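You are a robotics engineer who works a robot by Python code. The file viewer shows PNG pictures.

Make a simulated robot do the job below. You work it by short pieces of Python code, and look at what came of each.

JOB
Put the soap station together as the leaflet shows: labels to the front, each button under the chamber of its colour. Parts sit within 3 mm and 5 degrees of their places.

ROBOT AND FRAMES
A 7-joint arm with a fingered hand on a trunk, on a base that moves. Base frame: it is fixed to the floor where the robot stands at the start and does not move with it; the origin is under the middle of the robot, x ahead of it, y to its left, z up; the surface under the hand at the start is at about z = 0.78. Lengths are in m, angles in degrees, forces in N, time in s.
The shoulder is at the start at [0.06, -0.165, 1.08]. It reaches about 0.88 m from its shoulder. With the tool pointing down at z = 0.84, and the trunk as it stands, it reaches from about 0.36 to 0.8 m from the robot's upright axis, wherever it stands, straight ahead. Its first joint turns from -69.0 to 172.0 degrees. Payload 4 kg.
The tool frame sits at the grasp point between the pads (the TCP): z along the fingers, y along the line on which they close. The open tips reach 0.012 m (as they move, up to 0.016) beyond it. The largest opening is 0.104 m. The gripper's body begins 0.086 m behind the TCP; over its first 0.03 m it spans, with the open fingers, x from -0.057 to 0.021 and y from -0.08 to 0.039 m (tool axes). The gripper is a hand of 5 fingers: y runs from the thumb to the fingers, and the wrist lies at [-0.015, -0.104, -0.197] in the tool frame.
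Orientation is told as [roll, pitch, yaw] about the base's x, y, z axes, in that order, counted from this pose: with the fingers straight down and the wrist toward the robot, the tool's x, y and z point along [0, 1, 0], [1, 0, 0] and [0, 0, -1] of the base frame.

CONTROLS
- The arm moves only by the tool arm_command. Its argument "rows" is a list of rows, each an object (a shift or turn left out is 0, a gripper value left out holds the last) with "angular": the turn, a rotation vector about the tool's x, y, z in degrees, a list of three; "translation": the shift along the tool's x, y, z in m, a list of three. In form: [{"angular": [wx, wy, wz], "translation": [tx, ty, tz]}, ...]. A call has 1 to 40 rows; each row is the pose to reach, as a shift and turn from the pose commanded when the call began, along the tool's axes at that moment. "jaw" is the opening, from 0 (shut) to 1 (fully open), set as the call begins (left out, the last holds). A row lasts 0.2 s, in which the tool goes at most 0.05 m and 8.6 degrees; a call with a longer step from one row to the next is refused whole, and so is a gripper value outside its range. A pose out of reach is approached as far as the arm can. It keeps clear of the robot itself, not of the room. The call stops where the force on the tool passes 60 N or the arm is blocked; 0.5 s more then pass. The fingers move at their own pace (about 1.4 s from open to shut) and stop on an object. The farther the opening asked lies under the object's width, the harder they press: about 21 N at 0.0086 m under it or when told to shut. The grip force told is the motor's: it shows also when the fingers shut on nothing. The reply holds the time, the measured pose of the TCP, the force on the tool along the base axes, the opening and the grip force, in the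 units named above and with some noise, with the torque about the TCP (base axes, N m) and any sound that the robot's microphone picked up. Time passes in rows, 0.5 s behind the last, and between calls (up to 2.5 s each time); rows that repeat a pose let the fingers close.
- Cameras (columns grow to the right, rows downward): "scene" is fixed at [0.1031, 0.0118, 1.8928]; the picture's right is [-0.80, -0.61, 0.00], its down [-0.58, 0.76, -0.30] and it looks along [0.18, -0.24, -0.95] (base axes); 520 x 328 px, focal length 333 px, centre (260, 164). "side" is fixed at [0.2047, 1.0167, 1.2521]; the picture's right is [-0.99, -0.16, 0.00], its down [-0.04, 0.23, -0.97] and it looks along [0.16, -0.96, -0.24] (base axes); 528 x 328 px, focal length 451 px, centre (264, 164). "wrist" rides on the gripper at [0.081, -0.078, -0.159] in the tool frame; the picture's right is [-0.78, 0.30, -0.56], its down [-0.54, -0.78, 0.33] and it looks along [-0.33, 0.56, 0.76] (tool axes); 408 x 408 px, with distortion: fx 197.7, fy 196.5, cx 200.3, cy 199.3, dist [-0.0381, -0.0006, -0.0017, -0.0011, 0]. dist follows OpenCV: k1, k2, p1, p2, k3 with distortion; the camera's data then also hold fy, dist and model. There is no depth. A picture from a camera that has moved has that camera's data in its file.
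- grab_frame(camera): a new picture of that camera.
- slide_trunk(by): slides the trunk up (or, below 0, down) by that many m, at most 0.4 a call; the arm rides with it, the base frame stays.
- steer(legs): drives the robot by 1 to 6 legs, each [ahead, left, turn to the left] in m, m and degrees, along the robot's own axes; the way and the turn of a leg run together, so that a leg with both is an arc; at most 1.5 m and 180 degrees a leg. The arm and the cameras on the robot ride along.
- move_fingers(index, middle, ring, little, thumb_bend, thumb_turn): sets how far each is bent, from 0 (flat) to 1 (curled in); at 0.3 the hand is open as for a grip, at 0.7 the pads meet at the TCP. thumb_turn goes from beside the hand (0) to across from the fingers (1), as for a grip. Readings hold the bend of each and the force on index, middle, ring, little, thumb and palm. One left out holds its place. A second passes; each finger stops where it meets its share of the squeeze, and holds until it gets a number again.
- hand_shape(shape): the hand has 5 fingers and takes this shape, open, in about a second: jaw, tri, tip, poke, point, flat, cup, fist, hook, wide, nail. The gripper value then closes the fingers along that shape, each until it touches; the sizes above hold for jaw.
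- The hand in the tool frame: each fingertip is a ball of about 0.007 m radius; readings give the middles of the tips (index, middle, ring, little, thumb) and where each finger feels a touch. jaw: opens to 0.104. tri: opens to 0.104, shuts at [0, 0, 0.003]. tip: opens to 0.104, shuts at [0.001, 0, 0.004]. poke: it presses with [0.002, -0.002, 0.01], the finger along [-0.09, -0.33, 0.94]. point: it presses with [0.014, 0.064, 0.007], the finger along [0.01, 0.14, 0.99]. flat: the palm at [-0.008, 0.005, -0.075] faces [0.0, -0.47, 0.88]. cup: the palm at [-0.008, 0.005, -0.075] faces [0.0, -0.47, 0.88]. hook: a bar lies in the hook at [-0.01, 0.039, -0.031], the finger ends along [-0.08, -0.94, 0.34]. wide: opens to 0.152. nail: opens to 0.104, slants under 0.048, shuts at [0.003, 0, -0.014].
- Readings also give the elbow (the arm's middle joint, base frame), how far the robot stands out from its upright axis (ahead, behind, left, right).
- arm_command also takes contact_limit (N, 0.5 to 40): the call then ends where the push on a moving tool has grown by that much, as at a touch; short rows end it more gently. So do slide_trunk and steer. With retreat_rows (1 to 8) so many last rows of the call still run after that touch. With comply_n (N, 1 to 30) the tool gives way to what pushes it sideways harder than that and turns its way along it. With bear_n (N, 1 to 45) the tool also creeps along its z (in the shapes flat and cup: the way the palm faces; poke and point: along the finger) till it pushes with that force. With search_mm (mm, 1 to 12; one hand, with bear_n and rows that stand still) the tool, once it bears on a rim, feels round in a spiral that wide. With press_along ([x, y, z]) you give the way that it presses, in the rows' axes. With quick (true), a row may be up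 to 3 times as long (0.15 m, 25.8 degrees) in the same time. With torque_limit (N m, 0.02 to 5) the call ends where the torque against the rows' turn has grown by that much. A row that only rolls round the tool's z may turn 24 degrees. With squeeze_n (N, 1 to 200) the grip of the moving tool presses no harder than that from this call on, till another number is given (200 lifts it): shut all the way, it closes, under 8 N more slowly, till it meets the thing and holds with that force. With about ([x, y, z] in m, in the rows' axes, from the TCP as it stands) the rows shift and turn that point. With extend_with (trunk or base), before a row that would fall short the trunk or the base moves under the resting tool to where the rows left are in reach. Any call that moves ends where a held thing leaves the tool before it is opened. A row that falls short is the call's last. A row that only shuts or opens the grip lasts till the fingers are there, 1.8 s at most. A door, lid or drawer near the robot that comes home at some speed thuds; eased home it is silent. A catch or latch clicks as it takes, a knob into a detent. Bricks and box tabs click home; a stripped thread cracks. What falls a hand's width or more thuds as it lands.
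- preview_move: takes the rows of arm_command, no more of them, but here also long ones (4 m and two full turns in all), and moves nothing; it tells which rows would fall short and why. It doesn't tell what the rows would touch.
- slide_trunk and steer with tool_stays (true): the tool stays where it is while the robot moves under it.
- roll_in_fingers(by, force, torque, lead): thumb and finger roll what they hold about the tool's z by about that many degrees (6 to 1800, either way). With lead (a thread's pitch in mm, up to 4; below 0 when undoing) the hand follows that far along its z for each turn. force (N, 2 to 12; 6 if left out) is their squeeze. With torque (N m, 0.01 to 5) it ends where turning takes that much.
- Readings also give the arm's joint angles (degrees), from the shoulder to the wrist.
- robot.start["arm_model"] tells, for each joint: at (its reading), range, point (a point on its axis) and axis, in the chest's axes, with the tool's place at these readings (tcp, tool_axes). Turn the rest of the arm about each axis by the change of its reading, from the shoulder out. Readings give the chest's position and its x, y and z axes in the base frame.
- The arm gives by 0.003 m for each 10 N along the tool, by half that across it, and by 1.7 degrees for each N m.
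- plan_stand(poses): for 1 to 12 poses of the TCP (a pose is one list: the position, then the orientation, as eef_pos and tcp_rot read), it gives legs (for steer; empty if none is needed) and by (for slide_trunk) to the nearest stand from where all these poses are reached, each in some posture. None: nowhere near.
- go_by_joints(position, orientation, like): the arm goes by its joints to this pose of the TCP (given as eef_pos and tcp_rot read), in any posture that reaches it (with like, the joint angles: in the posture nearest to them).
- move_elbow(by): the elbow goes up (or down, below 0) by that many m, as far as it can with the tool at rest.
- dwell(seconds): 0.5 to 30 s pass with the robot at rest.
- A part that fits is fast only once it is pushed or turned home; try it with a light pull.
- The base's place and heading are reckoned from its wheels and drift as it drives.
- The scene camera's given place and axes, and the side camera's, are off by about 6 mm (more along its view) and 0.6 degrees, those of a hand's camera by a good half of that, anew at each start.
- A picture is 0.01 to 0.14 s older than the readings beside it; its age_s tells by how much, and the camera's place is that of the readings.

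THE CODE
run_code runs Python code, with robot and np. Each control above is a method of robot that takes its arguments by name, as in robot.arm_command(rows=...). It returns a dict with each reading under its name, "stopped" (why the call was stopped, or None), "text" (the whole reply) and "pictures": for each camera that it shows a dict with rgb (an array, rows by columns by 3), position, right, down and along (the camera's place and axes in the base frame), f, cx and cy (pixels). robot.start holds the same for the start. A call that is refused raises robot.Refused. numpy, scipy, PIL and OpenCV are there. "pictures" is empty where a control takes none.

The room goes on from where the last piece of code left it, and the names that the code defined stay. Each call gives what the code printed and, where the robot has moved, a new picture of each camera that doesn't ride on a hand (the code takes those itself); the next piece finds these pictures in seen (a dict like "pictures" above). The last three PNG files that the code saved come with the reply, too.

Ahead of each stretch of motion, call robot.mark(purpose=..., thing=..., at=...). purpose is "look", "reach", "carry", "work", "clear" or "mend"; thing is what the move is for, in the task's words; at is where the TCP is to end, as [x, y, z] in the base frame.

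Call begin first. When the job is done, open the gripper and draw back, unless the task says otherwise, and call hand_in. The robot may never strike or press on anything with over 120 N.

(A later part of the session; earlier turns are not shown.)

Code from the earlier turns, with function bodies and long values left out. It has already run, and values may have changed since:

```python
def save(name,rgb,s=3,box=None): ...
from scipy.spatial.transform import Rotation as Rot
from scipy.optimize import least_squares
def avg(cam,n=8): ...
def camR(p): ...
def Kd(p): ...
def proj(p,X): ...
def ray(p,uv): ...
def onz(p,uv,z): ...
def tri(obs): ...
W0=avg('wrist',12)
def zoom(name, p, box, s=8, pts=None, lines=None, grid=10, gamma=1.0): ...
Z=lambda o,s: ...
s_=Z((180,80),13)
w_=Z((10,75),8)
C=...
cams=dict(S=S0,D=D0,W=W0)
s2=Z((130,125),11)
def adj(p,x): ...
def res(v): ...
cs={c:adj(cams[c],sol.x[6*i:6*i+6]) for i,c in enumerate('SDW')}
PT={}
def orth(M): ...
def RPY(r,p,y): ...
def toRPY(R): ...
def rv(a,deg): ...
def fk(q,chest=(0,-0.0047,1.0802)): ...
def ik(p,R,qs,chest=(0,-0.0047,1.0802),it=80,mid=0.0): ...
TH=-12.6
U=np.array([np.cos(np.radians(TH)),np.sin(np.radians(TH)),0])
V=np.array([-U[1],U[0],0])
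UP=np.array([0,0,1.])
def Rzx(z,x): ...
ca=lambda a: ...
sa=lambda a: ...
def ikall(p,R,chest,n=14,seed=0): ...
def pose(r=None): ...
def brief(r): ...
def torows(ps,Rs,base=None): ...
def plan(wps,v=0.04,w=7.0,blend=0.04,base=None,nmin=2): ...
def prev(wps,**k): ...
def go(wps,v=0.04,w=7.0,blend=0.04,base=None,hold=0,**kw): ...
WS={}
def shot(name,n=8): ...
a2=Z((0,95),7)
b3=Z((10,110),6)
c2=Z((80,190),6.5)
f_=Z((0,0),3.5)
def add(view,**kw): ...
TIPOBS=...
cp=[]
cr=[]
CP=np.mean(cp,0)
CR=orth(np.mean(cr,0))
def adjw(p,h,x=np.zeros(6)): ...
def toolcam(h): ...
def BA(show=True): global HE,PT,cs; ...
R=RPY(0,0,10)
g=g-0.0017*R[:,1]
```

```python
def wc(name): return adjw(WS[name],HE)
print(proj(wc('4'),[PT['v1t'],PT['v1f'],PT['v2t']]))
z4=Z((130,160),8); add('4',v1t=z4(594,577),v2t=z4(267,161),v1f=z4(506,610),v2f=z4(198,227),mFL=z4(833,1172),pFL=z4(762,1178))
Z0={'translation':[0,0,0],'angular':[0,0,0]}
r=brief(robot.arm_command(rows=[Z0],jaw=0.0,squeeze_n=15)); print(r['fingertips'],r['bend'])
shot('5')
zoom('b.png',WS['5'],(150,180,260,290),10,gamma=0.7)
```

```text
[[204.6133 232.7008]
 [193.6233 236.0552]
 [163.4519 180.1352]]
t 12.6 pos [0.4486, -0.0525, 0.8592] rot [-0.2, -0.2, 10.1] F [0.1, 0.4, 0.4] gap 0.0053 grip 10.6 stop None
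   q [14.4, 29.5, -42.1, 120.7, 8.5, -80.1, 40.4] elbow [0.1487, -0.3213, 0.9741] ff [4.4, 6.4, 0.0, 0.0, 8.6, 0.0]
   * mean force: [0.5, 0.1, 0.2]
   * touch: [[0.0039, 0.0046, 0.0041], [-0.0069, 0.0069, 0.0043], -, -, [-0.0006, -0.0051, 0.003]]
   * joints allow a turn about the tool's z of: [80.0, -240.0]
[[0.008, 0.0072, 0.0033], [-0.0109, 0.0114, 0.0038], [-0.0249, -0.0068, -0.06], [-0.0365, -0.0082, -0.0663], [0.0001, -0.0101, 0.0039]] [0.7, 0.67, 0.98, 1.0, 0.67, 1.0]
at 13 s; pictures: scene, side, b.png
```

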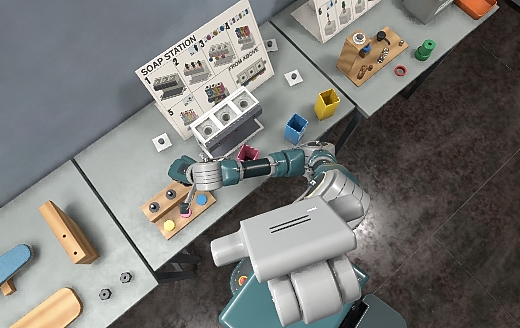

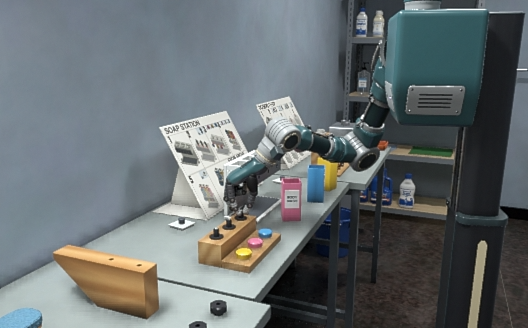

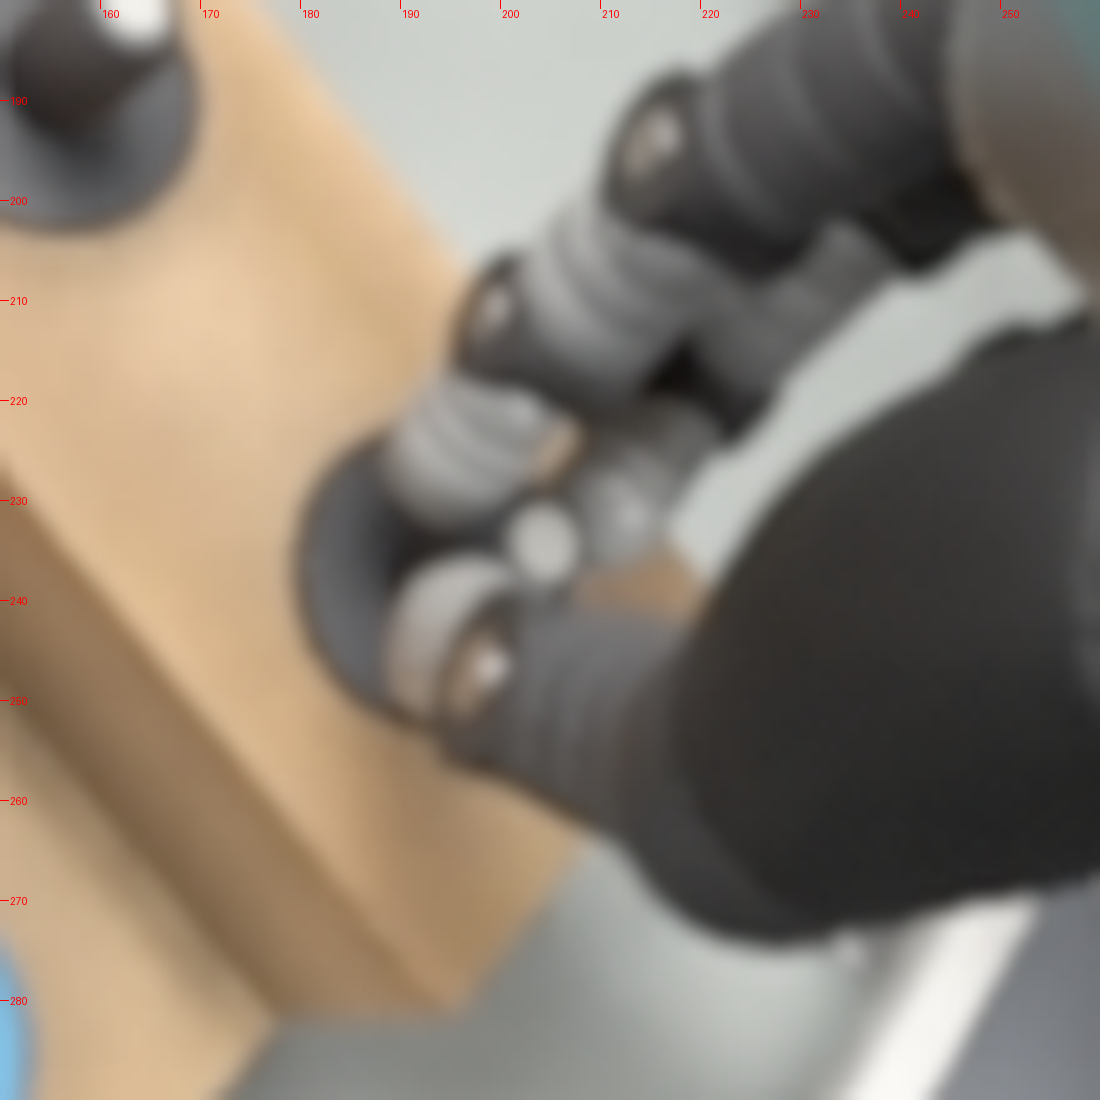

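```python
p,R=pose(); RS=RPY(0,0,TH)
robot.mark(purpose='carry',thing='first valve',at=[0.4465,-0.3498,0.945])
wps=[(p+[0,0,0.085],R),([0.455,-0.12,1.035],RPY(0,0,5)),(np.r_[PT['wR'][:2],1.022],RS)]
prev(wps,v=0.035)
r=go(wps,v=0.035,blend=[0.025,0.06]); print(r['fingertips'])
shot('6'); D6=avg('side'); S6=avg('scene')
zoom('a.png',D6,(220,90,310,190),12,gamma=0.8)
zoom('b.png',WS['6'],(70,110,280,320),6.5,gamma=0.8)
zoom('c.png',WS['6'],(0,0,408,408),3.5,grid=20)
```

```text
15 every row is in reach
fingertips at the last pose, as now bent (base frame): [[0.454, -0.344, 1.018], [0.454, -0.363, 1.018], [0.433, -0.373, 1.082], [0.43, -0.384, 1.088], [0.436, -0.348, 1.019]]
t 16.0 pos [0.4459, -0.3506, 1.021] rot [0.2, -0.2, -12.7] F [-0.5, 0.0, 0.1] gap 0.0056 grip 10.4 stop None
   q [0.7, 51.7, 14.7, 127.1, 42.6, -91.5, 30.5] elbow [0.083, -0.4345, 1.0549] ff [3.9, 6.9, 0.1, 0.0, 8.6, 0.0]
   * touch: [[0.0036, 0.0041, 0.0036], [-0.0067, 0.0065, 0.0035], -, -, [-0.0014, -0.005, 0.0035]]
   * joints allow a turn about the tool's z of: [40.0, -210.0]
[[0.0076, 0.0061, 0.0036], [-0.0109, 0.0114, 0.0038], [-0.025, -0.0041, -0.0652], [-0.0367, -0.0049, -0.0717], [0.0003, -0.0106, 0.0019]]
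at 16 s; pictures: scene, side, a.png, b.png, c.png
```

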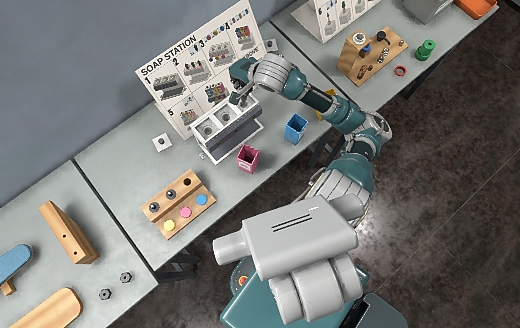

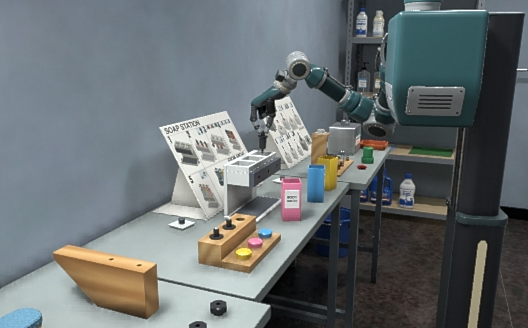

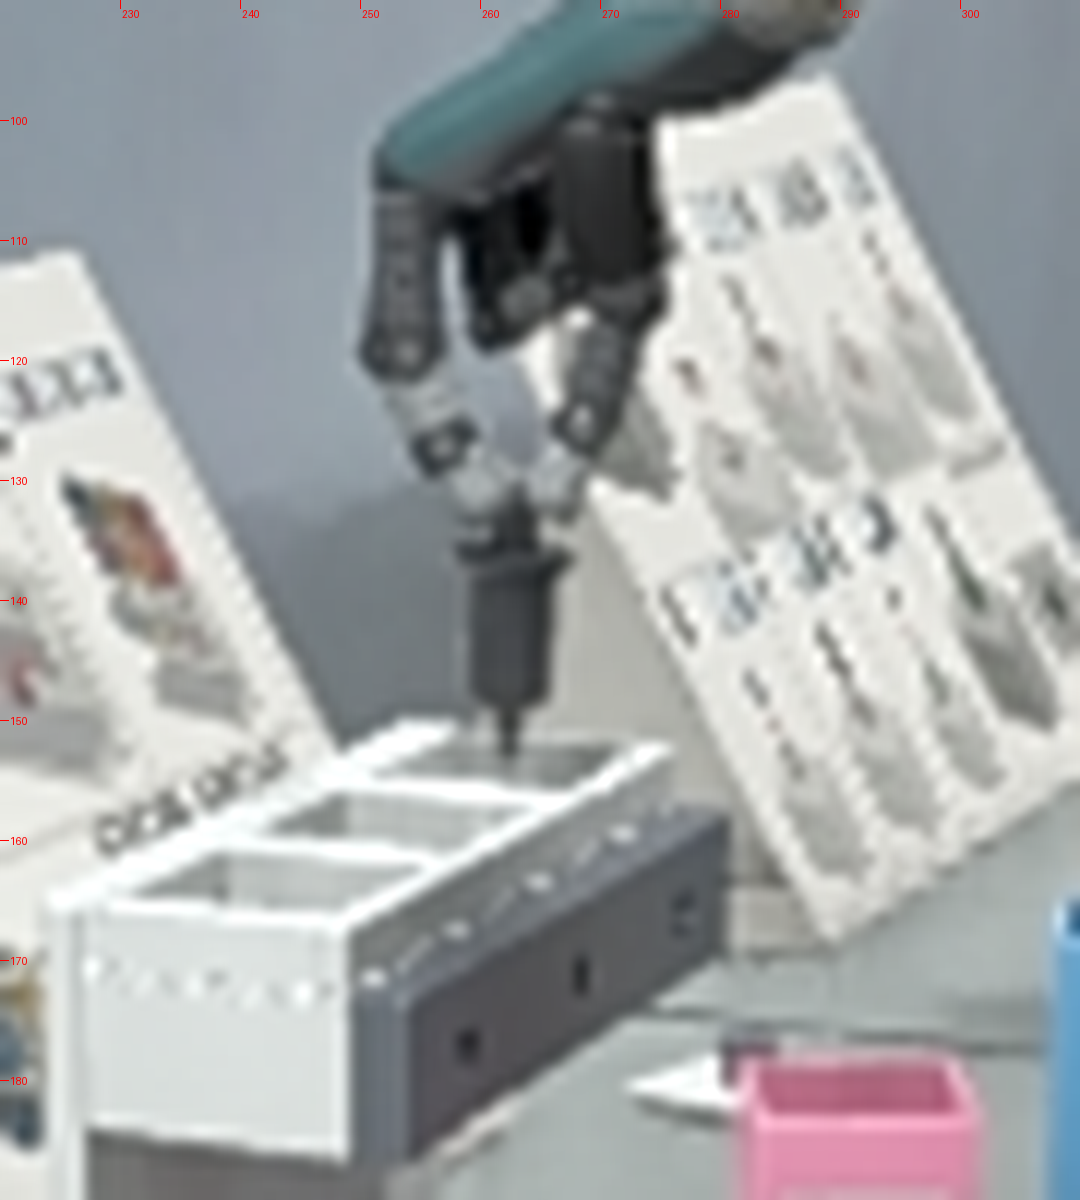

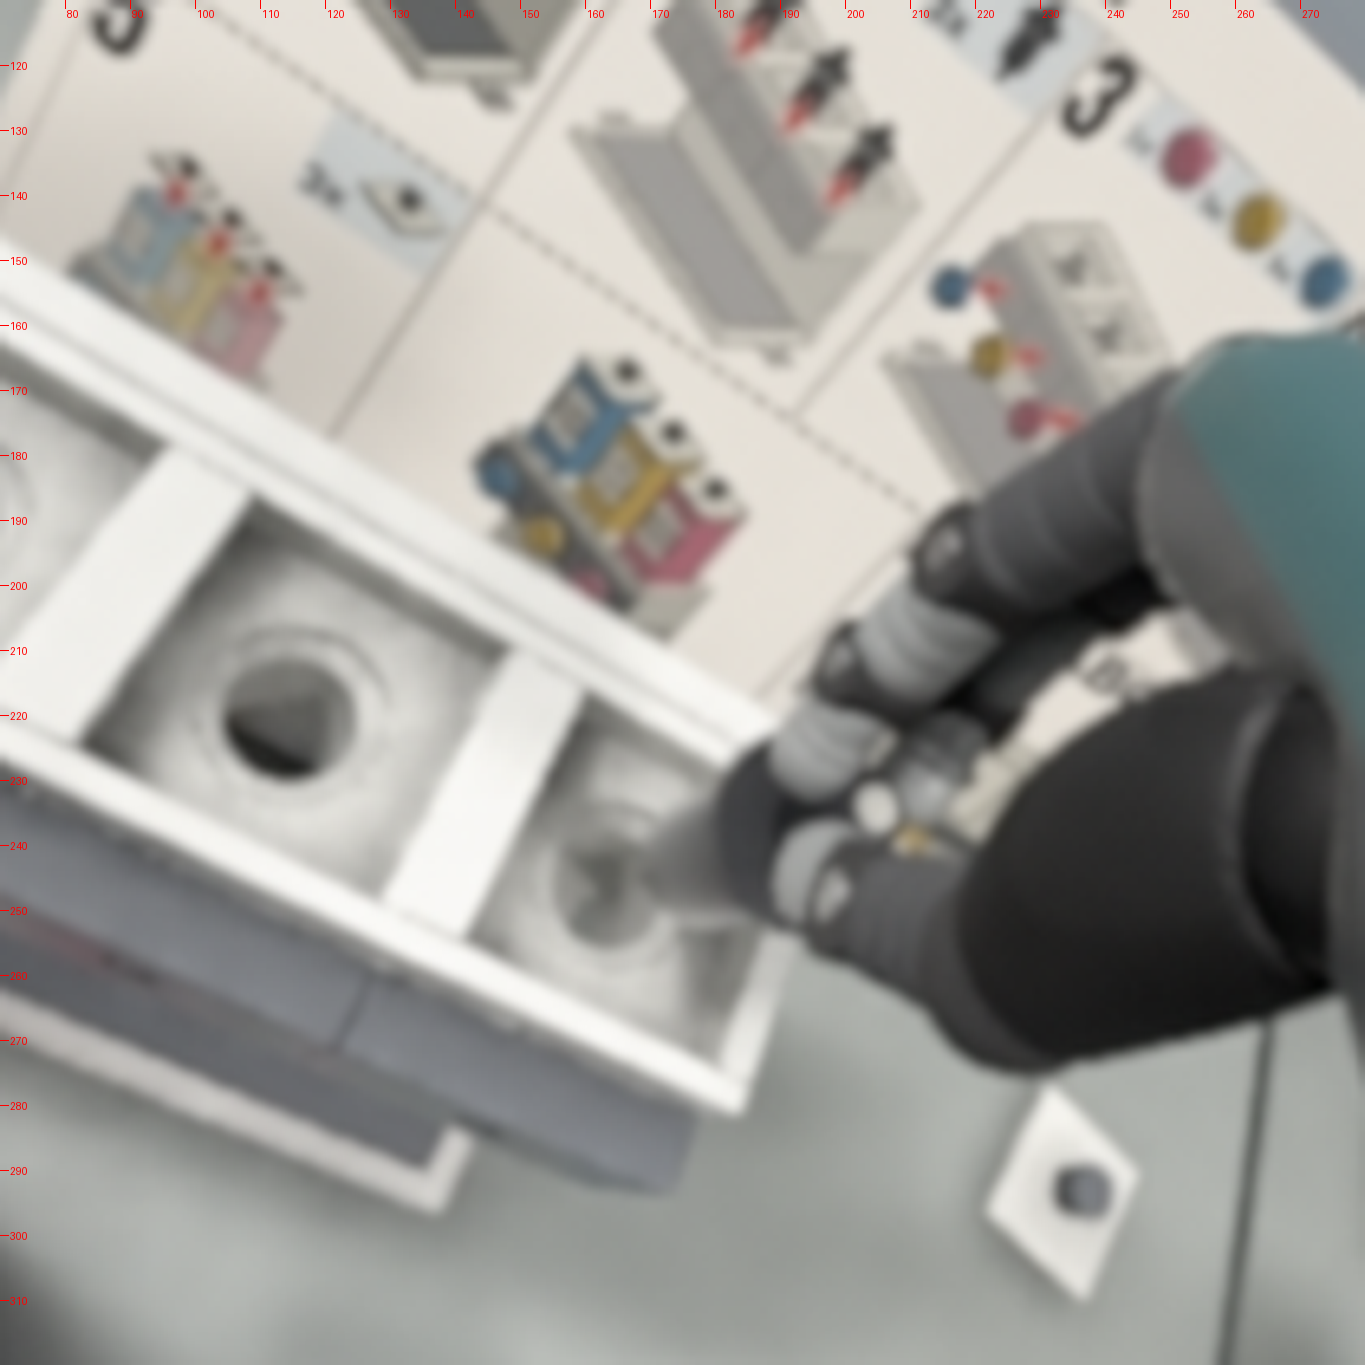

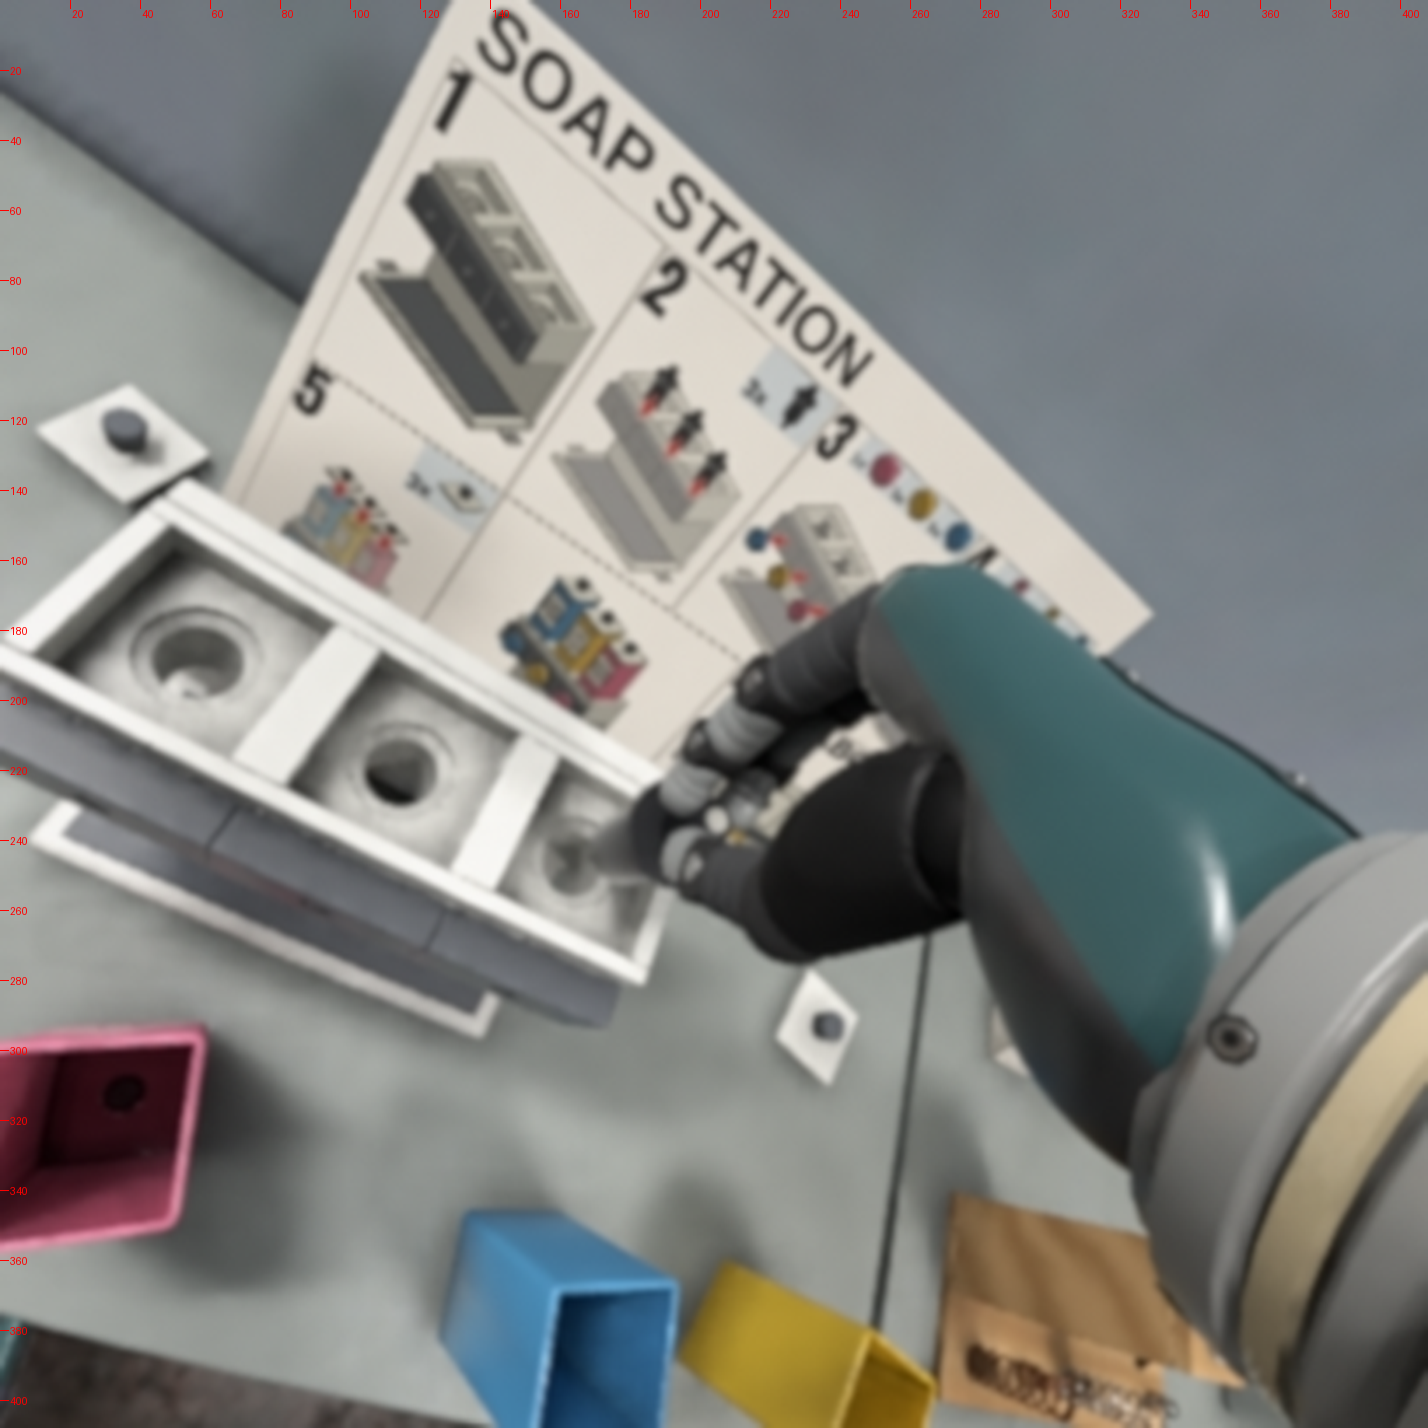

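```python
z6=Z((70,110),6.5)
add('6',wM=z6(289,720),wR=z6(604,893),wL=f_(198,663),FR=z6(742,1117),BL=f_(187,477),iL1=f_(173,526),iL2=f_(31,654),pFR=z6(442,1217),mFR=z6(428,1175),pFL=f_(29,838),mFL=f_(60,833),
 lidB1=z6(1050,1083),lidB2=z6(983,1213),lidB3=z6(1088,1303),lidB4=z6(1143,1177),lidBk=z6(1091,1192),lidAk=f_(122,426),lidA1=f_(131,383),lidA2=f_(34,431),lidA4=f_(211,453),lfTR=f_(1155,614),
 pk4=f_(209,1025),pk3=f_(181,1227),bl1=f_(553,1290),bl4=f_(680,1278),iM1=z6(252,490),iM2=z6(76,742),iM3=z6(378,901),iM4=z6(512,647),iR1=z6(587,689),iR2=z6(462,938),iR3=z6(718,1078),iL3=f_(232,757),iL4=f_(335,627))
add('0',iM1=w_(848,368),iM2=w_(668,470),iM4=w_(1020,540),iR1=w_(1078,593),iR2=w_(925,710),iR3=w_(1110,880),iR4=w_(1240,750),iL4=w_(793,317))
add('S',iM1=s_(436,437),iM2=s_(573,600),iM4=s_(616,306),iR1=s_(663,263),iR2=s_(812,418),iR3=s_(985,292),iR4=s_(841,135),iL4=s_(375,482),iL3=s_(525,640))
BA()
def circ(c,r,n=UP,m=40):
    n=np.array(n,float)/np.linalg.norm(n); a=np.cross(n,[1,0,0] if abs(n[0])<.8 else [0,0,1]); a/=np.linalg.norm(a); b=np.cross(n,a)
    t=np.linspace(0,2*np.pi,m+1); return np.array(c)+r*(np.outer(np.cos(t),a)+np.outer(np.sin(t),b))
```

```text
HE [-0.0005  0.0008 -0.0036 -0.0032  0.0067 -0.0018]
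S [ 0.0006  0.0045 -0.0026 -0.0019  0.0009  0.0023]
D [-0.0012  0.0031 -0.0021 -0.0031  0.0008  0.0081]
0 [ 0.0002  0.      0.      0.0001 -0.      0.0006]
2 [-0.0004 -0.0001  0.0004 -0.0006  0.0006  0.    ]
3 [ 0.0001  0.0001 -0.      0.0004 -0.0004 -0.0014]
4 [ 0.0001 -0.0001  0.     -0.     -0.0003  0.0001]
6 [-0.0001 -0.     -0.0003  0.0003 -0.0001  0.0002]
tips [[-0.2371 -0.5104]
 [-0.4578 -0.1867]
 [ 0.5495  1.1654]]
BL [ 0.5295 -0.1848  0.9488] {'S': [0.1, -0.4], 'D': [-0.4, 0.0], '0': [0.0, 0.2], '2': [0.3, 0.3], '6': [-0.6, -0.1]}
BR [ 0.4818 -0.3928  0.9492] {'S': [-0.2, -0.2], 'D': [0.5, 0.2], '0': [0.0, -0.1]}
FR [ 0.4064 -0.3789  0.949 ] {'S': [0.1, 0.1], 'D': [0.4, -0.0], '0': [0.2, -0.1], '6': [-0.1, -0.1]}
FL [ 0.453  -0.1675  0.948 ] {'S': [0.2, -0.6], 'D': [-0.3, 0.3], '0': [-0.2, -0.5], '2': [0.1, 0.3]}
hL [ 0.4298 -0.1991  0.914 ] {'S': [-0.1, 0.5], 'D': [-0.1, -0.0], '0': [0.3, 0.1], '2': [-0.1, -0.3], '3': [0.0, 0.1]}
hM [ 0.4143 -0.2693  0.914 ] {'S': [0.4, -0.2], 'D': [-0.1, -0.2], '0': [0.1, 0.0], '2': [-0.3, -0.1]}
hR [ 0.3983 -0.3382  0.9149] {'S': [-0.8, 1.1], 'D': [-0.1, -0.3], '0': [0.1, 0.3]}
pFL [ 0.4285 -0.162   0.7931] {'S': [0.3, -0.2], '0': [-0.1, 0.1], '2': [0.3, 0.6], '3': [0.2, -0.4], '4': [0.0, -0.6], '6': [-0.5, 1.1]}
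pFR [ 0.3814 -0.3747  0.7933] {'S': [-0.0, -0.1], '0': [0.3, -0.1], '2': [0.2, -0.1], '3': [-0.3, 0.6], '6': [-0.3, -0.2]}
wL [ 0.4781 -0.2097  0.9293] {'S': [0.0, 0.1], '0': [-0.1, -0.1], '2': [0.0, 0.5], '6': [0.1, -0.2]}
wM [ 0.4627 -0.28    0.9295] {'S': [0.2, 0.1], '0': [-0.2, 0.0], '6': [0.1, -0.1]}
wR [ 0.4466 -0.3501  0.9292] {'S': [0.2, 0.2], '0': [-0.3, 0.0], '6': [0.2, -0.2]}
pk1 [ 0.3612 -0.2013  0.8973] {'S': [-0.3, 0.1], 'D': [1.1, 0.3], '0': [-0.2, -0.1], '2': [0.5, 0.1]}
pk2 [ 0.309  -0.2128  0.8978] {'S': [-0.1, -0.2], 'D': [-0.1, -0.0], '0': [-0.4, 0.7], '2': [0.2, -0.2]}
pk3 [ 0.3195 -0.265   0.8974] {'S': [0.0, 0.0], 'D': [-0.3, -0.1], '0': [0.3, 0.3], '2': [0.1, -0.1], '6': [-0.3, 0.0]}
pk4 [ 0.3725 -0.2535  0.8974] {'S': [-0.3, -0.3], 'D': [-0.6, 0.1], '0': [0.6, -0.0], '2': [-0.1, -0.1], '6': [-0.1, 1.8]}
bl1 [ 0.3043 -0.3872  0.8997] {'S': [0.0, 0.1], 'D': [0.3, 0.1], '0': [-0.1, -0.4], '2': [0.0, 0.7], '6': [0.0, -0.3]}
bl2 [ 0.2519 -0.3881  0.9006] {'S': [0.1, 0.3], 'D': [-0.2, 0.2], '0': [-0.1, 0.0], '2': [0.3, 0.0]}
bl3 [ 0.252  -0.4416  0.8982] {'S': [0.4, -0.4], 'D': [0.7, -0.1], '0': [0.1, -0.4], '2': [-0.2, 0.0]}
bl4 [ 0.3057 -0.4424  0.8965] {'S': [-0.3, -0.2], 'D': [0.3, -0.1], '0': [0.5, -0.1], '2': [-0.1, 0.4], '6': [-0.3, -0.1]}
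ye1 [ 0.2369 -0.5219  0.8995] {'S': [0.1, -0.1], '0': [-0.0, -0.1]}
ye2 [ 0.2116 -0.5669  0.8987] {'S': [-0.1, 0.7], 'D': [-0.3, -0.0], '0': [0.2, 0.1]}
yeb1 [ 0.2383 -0.5222  0.7839] {'S': [-0.4, -0.1], 'D': [0.1, 0.0], '0': [-0.0, 0.1]}
lidB1 [ 0.453  -0.5913  0.7948] {'S': [0.1, -0.1], 'D': [-0.3, -0.2], '0': [-0.1, 0.1], '2': [-0.0, 0.1], '6': [-0.1, -0.1]}
lidB2 [ 0.405  -0.5667  0.7916] {'S': [-0.5, -0.2], '0': [-0.1, 0.0], '2': [-0.1, 0.3], '6': [0.1, -0.1]}
lidB3 [ 0.3799 -0.6159  0.7923] {'S': [0.0, -0.0], '0': [0.3, -0.1], '2': [0.0, 0.1], '6': [-0.3, 0.1]}
lidB4 [ 0.4264 -0.6379  0.7979] {'S': [0.0, 0.3], '0': [-0.0, 0.0], '2': [0.1, 0.2], '6': [0.0, -0.4]}
lidBk [ 0.4157 -0.6032  0.8066] {'S': [-0.1, 0.1], '0': [0.2, 0.1], '2': [-0.0, -0.4], '6': [-0.0, 0.3]}
lidCk [ 0.5766 -0.6658  0.8   ] {'S': [-0.0, 0.0], '0': [0.0, 0.0]}
lidC2 [ 0.5389 -0.6712  0.7848] {'S': [-0.2, 0.2], '0': [0.2, 0.1]}
lidC3 [ 0.5764 -0.7015  0.793 ] {'S': [0.2, -0.1], '0': [-0.2, -0.1]}
lidA1 [ 0.6689 -0.0956  0.7927] {'S': [0.1, -0.1], 'D': [-0.1, -0.1], '2': [-0.1, -0.0], '6': [-0.0, 0.1]}
lidA2 [ 0.6182 -0.0748  0.7909] {'S': [-0.1, -0.1], 'D': [0.0, -0.0], '2': [-0.1, 0.1], '6': [0.0, -0.1]}
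lidA3 [ 0.5982 -0.126   0.7924] {'S': [-0.0, 0.2], 'D': [0.1, 0.0], '2': [0.1, -0.0]}
lidAk [ 0.6321 -0.1098  0.807 ] {'S': [0.1, 0.2], 'D': [0.4, 0.1], '2': [-0.2, -0.3], '6': [0.4, -0.1]}
lfTL [ 0.7215 -0.1949  1.0492] {'S': [-0.2, -0.3], 'D': [0.3, -0.1], '0': [-0.1, 0.8], '2': [-0.1, -0.3]}
lfTR [ 0.6293 -0.6064  1.0508] {'D': [-0.4, -0.1], '0': [-0.3, 0.1], '6': [0.2, 0.1]}
lfBR [ 0.4819 -0.5737  0.79  ] {'S': [0.4, -0.3], '0': [-0.4, -0.0], '2': [0.0, -0.1]}
lfBL [ 0.5755 -0.1639  0.7845] {'S': [-0.1, -0.1], 'D': [0.1, 0.0]}
wd1 [ 0.4727 -0.0935  0.8401] {'S': [0.0, 0.2], 'D': [-0.6, 0.1], '0': [0.1, 0.1], '2': [-0.1, -0.3], '3': [0.1, 0.4]}
wd2 [ 0.415  -0.081   0.8395] {'S': [0.4, -0.4], 'D': [0.1, 0.1], '2': [0.1, -0.6], '3': [-0.1, 0.1]}
wd3 [0.5164 0.1018 0.8388] {'S': [0.2, -0.5], 'D': [-0.5, -0.2], '3': [-0.3, 0.1]}
wd4 [0.4587 0.1142 0.8383] {'S': [-0.0, 0.0], 'D': [-0.2, -0.1], '3': [-0.0, 0.1]}
wd5 [ 0.3465 -0.0673  0.7988] {'S': [0.1, -0.0], 'D': [0.2, -0.0], '2': [-0.1, 0.1], '3': [0.1, -0.1]}
wd6 [0.389  0.1287 0.7998] {'S': [-0.1, -0.1], 'D': [0.1, 0.0]}
v1t [ 0.4513 -0.0531  0.8627] {'S': [-0.1, 0.0], 'D': [-0.3, 0.0], '2': [0.1, -0.3], '3': [-0.1, -0.0], '4': [0.0, 0.4]}
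v3t [0.4801 0.0739 0.8614] {'S': [0.4, -0.0], 'D': [0.0, 0.1], '3': [0.0, -0.1]}
v1f [ 0.4514 -0.0528  0.8424] {'S': [0.1, 0.1], 'D': [-0.0, -0.2], '2': [-0.1, 0.5], '3': [-0.0, -0.1], '4': [0.0, -0.1]}
v2f [0.4652 0.0106 0.8419] {'S': [-0.0, 0.2], 'D': [0.1, 0.0], '2': [-0.0, 0.2], '3': [-0.0, -0.1], '4': [0.1, -0.1]}
v3f [0.4795 0.074  0.8414] {'S': [0.1, 0.1], 'D': [0.1, 0.1], '3': [0.1, -0.1]}
bB [ 0.3833 -0.0375  0.8153] {'S': [-0.0, 0.1], 'D': [0.1, -0.2], '2': [-0.1, 0.3], '3': [0.1, -0.2]}
bP [0.3972 0.0254 0.8146] {'S': [0.0, 0.1], 'D': [0.1, 0.0], '3': [0.0, -0.0]}
bY [0.4114 0.089  0.8153] {'S': [-0.2, 0.2], 'D': [0.1, -0.0], '3': [0.1, 0.0]}
v2t [0.4659 0.0105 0.8619] {'2': [0.0, -0.1], '3': [0.1, 0.0], 'S': [0.1, -0.0], '4': [-0.1, 0.0]}
lidA4 [ 0.6461 -0.1455  0.7956] {'2': [-0.1, -0.6], 'S': [0.2, 0.1], '6': [0.2, 0.1]}
mFL [ 0.4345 -0.1725  0.7972] {'2': [-0.2, -0.4], '3': [-0.1, 0.1], 'S': [-0.2, -0.0], '0': [-0.0, -0.6], '4': [-0.0, 0.1], '6': [0.6, 0.2]}
mFR [ 0.3912 -0.3668  0.7975] {'2': [0.2, 0.1], 'S': [0.3, 0.0], '0': [0.1, 0.0], '6': [-0.3, -0.1]}
iL1 [ 0.5113 -0.1889  0.948 ] {'2': [-0.1, 0.2], 'S': [-0.1, -0.1], '0': [0.5, -0.1], '6': [-0.2, 0.0]}
iL2 [ 0.4572 -0.1775  0.9493] {'2': [-0.0, -0.9], 'S': [-0.1, 0.0], '0': [-0.4, -0.2], '6': [0.4, 0.5]}
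iM1 [ 0.4964 -0.2587  0.9481] {'6': [0.1, 0.2], '0': [0.0, -0.2], 'S': [-0.6, 0.3]}
iM2 [ 0.4427 -0.2477  0.9483] {'6': [-0.1, 0.0], '0': [0.2, 0.0], 'S': [-0.0, -0.1]}
iM4 [ 0.4837 -0.3129  0.9483] {'6': [-0.1, 0.2], '0': [0.3, -0.1], 'S': [-0.3, 0.1]}
iR1 [ 0.4815 -0.3304  0.9465] {'6': [-0.0, -0.1], '0': [0.0, -0.0], 'S': [0.2, 0.1]}
iR2 [ 0.4275 -0.3183  0.9472] {'6': [0.3, -0.0], '0': [-0.2, 0.0], 'S': [-0.3, 0.3]}
iR3 [ 0.4122 -0.3709  0.9526] {'6': [0.1, -0.2], '0': [-0.8, 0.0], 'S': [0.6, -0.2]}
iL3 [ 0.4458 -0.2319  0.9499] {'6': [-0.0, 0.1], 'S': [-0.4, -0.1]}
iL4 [ 0.4983 -0.2428  0.9485] {'6': [0.1, -0.2], '0': [-0.1, 0.1], 'S': [0.3, 0.1]}
iR4 [ 0.4687 -0.3833  0.9481] {'0': [0.0, -0.0], 'S': [0.0, 0.0]}
at 16 s; pictures: none, as the robot has not moved
```

```python
SW=np.mean([PT['wL'],PT['wM'],PT['wR']],0); WELL={'L':SW+0.072*V,'M':SW.copy(),'R':SW-0.072*V}; print(WELL)
def fix(p,c): 
    q=dict(cs[c]); q['rgb']=p['rgb']; return q
def valve_lines(p,top,ax):
    L=[]
    for d,r in [(0,.004),(.0205,.016),(.0235,.016),(.060,.0105),(.074,.003)]:
        L.append(proj(p,circ(top+d*ax,r,ax)))
    return L
p,R=pose(); w=cs['6']
top=onz(w,[z6(876,808)],p[2]+0.0035)[0]; print('top',top,R.T@(top-p))
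d6=Z((220,90),12)
for nm,uw,ud in [('tip',z6(645,876),d6(509,760)),('top',z6(876,808),d6(516,490))]:
    print(nm,tri([(w,uw),(cs['D'],ud)]))
ax=np.array([0,0,-1.])
zoom('a.png',w,(145,215,225,275),16,gamma=0.6,lines=valve_lines(w,top,ax))
zoom('b.png',w,(145,215,225,275),16,gamma=0.6)
zoom('c.png',D6,(245,120,285,165),20,gamma=0.8,lines=valve_lines(cs['D'],top,ax))
```

```text
{'L': array([ 0.4782, -0.2097,  0.9293]), 'M': array([ 0.4625, -0.2799,  0.9293]), 'R': array([ 0.4468, -0.3502,  0.9293])}
top [ 0.4457 -0.353   1.0245] [-0.0024  0.0004 -0.0035]
tip (array([ 0.4465, -0.3494,  0.95  ]), [[-0.0, 0.0], [-0.0, -0.0]])
top (array([ 0.4463, -0.3552,  1.0211]), [[-0.1, 0.7], [-0.2, -0.1]])
at 16 s; pictures: a.png, b.png, c.png
```

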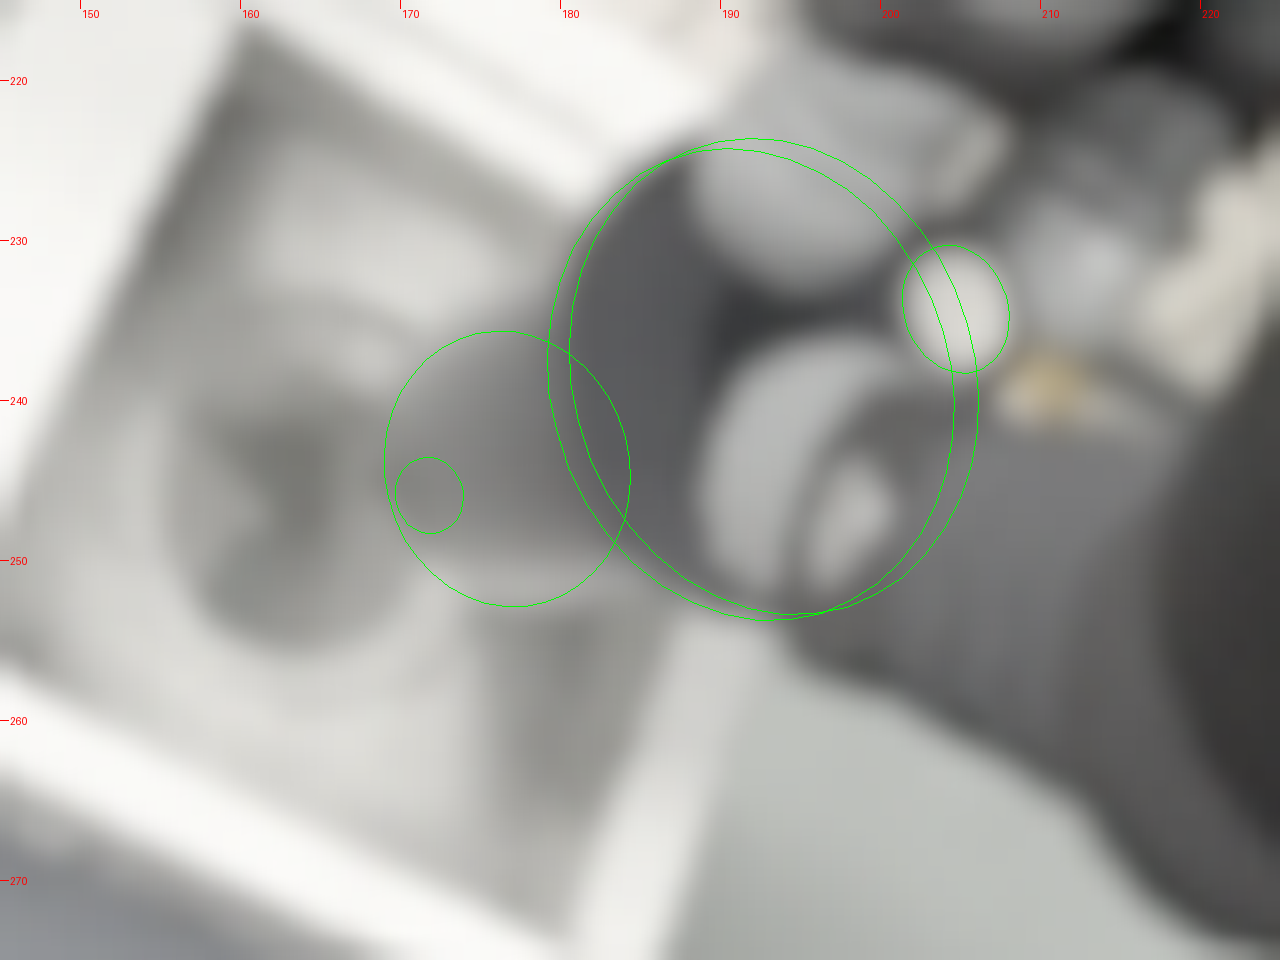

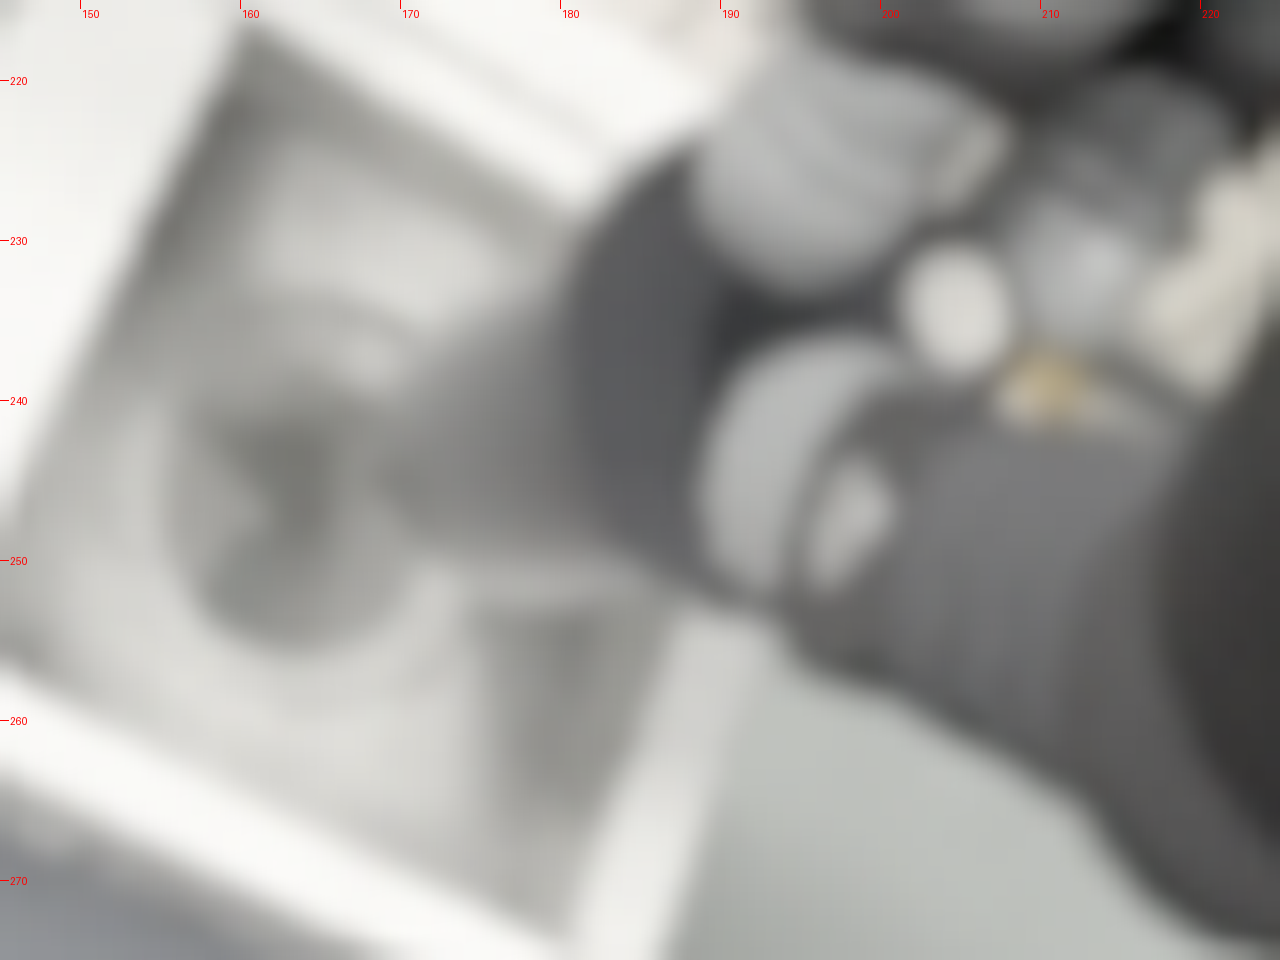

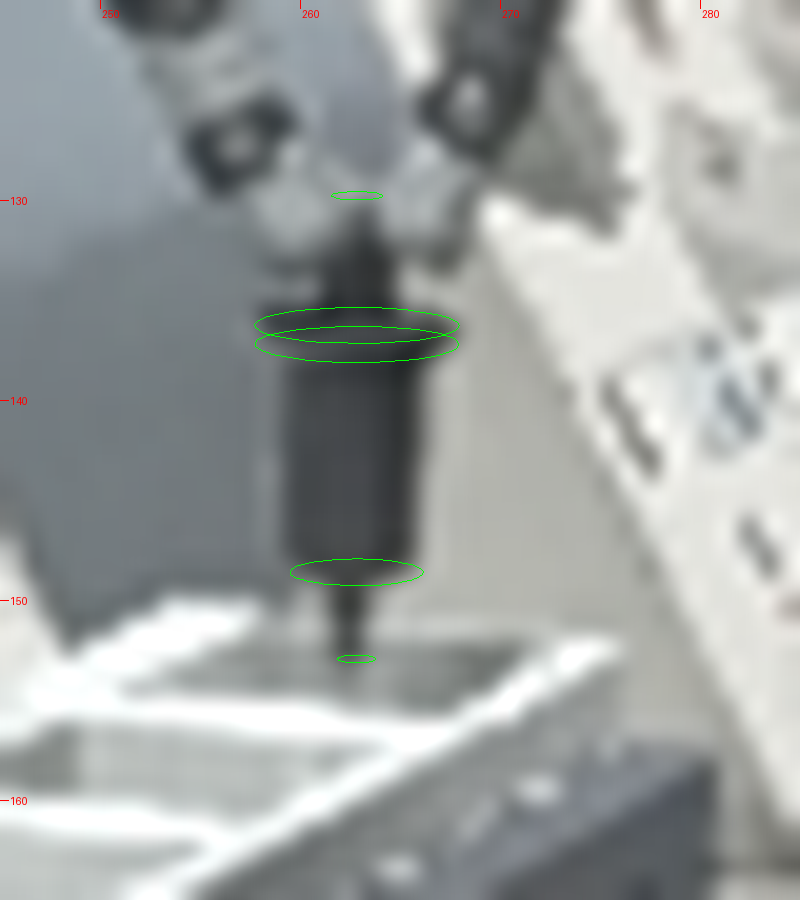

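```python
def heldgoal(ref,axis,goal,gaxis,base=None):
    # tool pose that takes held point ref/axis (world now) to goal/gaxis with the least turn
    p,R=base or pose(); axis=np.array(axis,float)/np.linalg.norm(axis); gaxis=np.array(gaxis,float)/np.linalg.norm(gaxis)
    c=np.cross(axis,gaxis); s=np.linalg.norm(c); dR=np.eye(3) if s<1e-9 else rv(c,np.degrees(np.arctan2(s,axis@gaxis)))
    return np.array(goal)+dR@(p-np.array(ref)),dR@R
bot=top+[0,0,-0.06]+0.0012*U+0.001*V
pg,Rg=heldgoal(bot,bot-top,np.r_[WELL['R'][:2],bot[2]],-UP); print(pg,toRPY(Rg))
a=pg.copy(); a[2]=1.0; b=pg.copy(); b[2]=0.945
r=go([(a,Rg),(b,Rg)],v=0.005,blend=0.005,contact_limit=7); print(r['fingertips'])
shot('7'); D7=avg('side')
zoom('a.png',D7,(220,110,310,210),12,gamma=0.8)
zoom('b.png',WS['7'],(130,170,280,320),8,gamma=0.8)
```

```text
[ 0.4468 -0.3478  1.021 ] [ -0.7568   0.944  -12.7062]
t 20.1 pos [0.4477, -0.3475, 0.9474] rot [-0.8, 0.7, -12.7] F [-0.2, 0.2, 4.3] gap 0.0056 grip 15.0 stop None
   q [-5.6, 47.2, 10.3, 123.4, 34.3, -82.4, 28.8] elbow [0.0563, -0.4161, 1.0331] ff [4.9, 11.3, 0.0, 0.0, 13.1, 0.0]
   * touch: [[0.0046, 0.0049, 0.0028], [-0.0073, 0.0072, 0.0057], -, -, [-0.0019, -0.0045, 0.002]]
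   * joints allow a turn about the tool's z of: [50.0, -210.0]
[[0.0084, 0.0048, 0.0029], [-0.0109, 0.0114, 0.0038], [-0.025, -0.0041, -0.0652], [-0.0367, -0.0049, -0.0717], [-0.0006, -0.0091, 0.0017]]
at 20 s; pictures: scene, side, a.png, b.png
```

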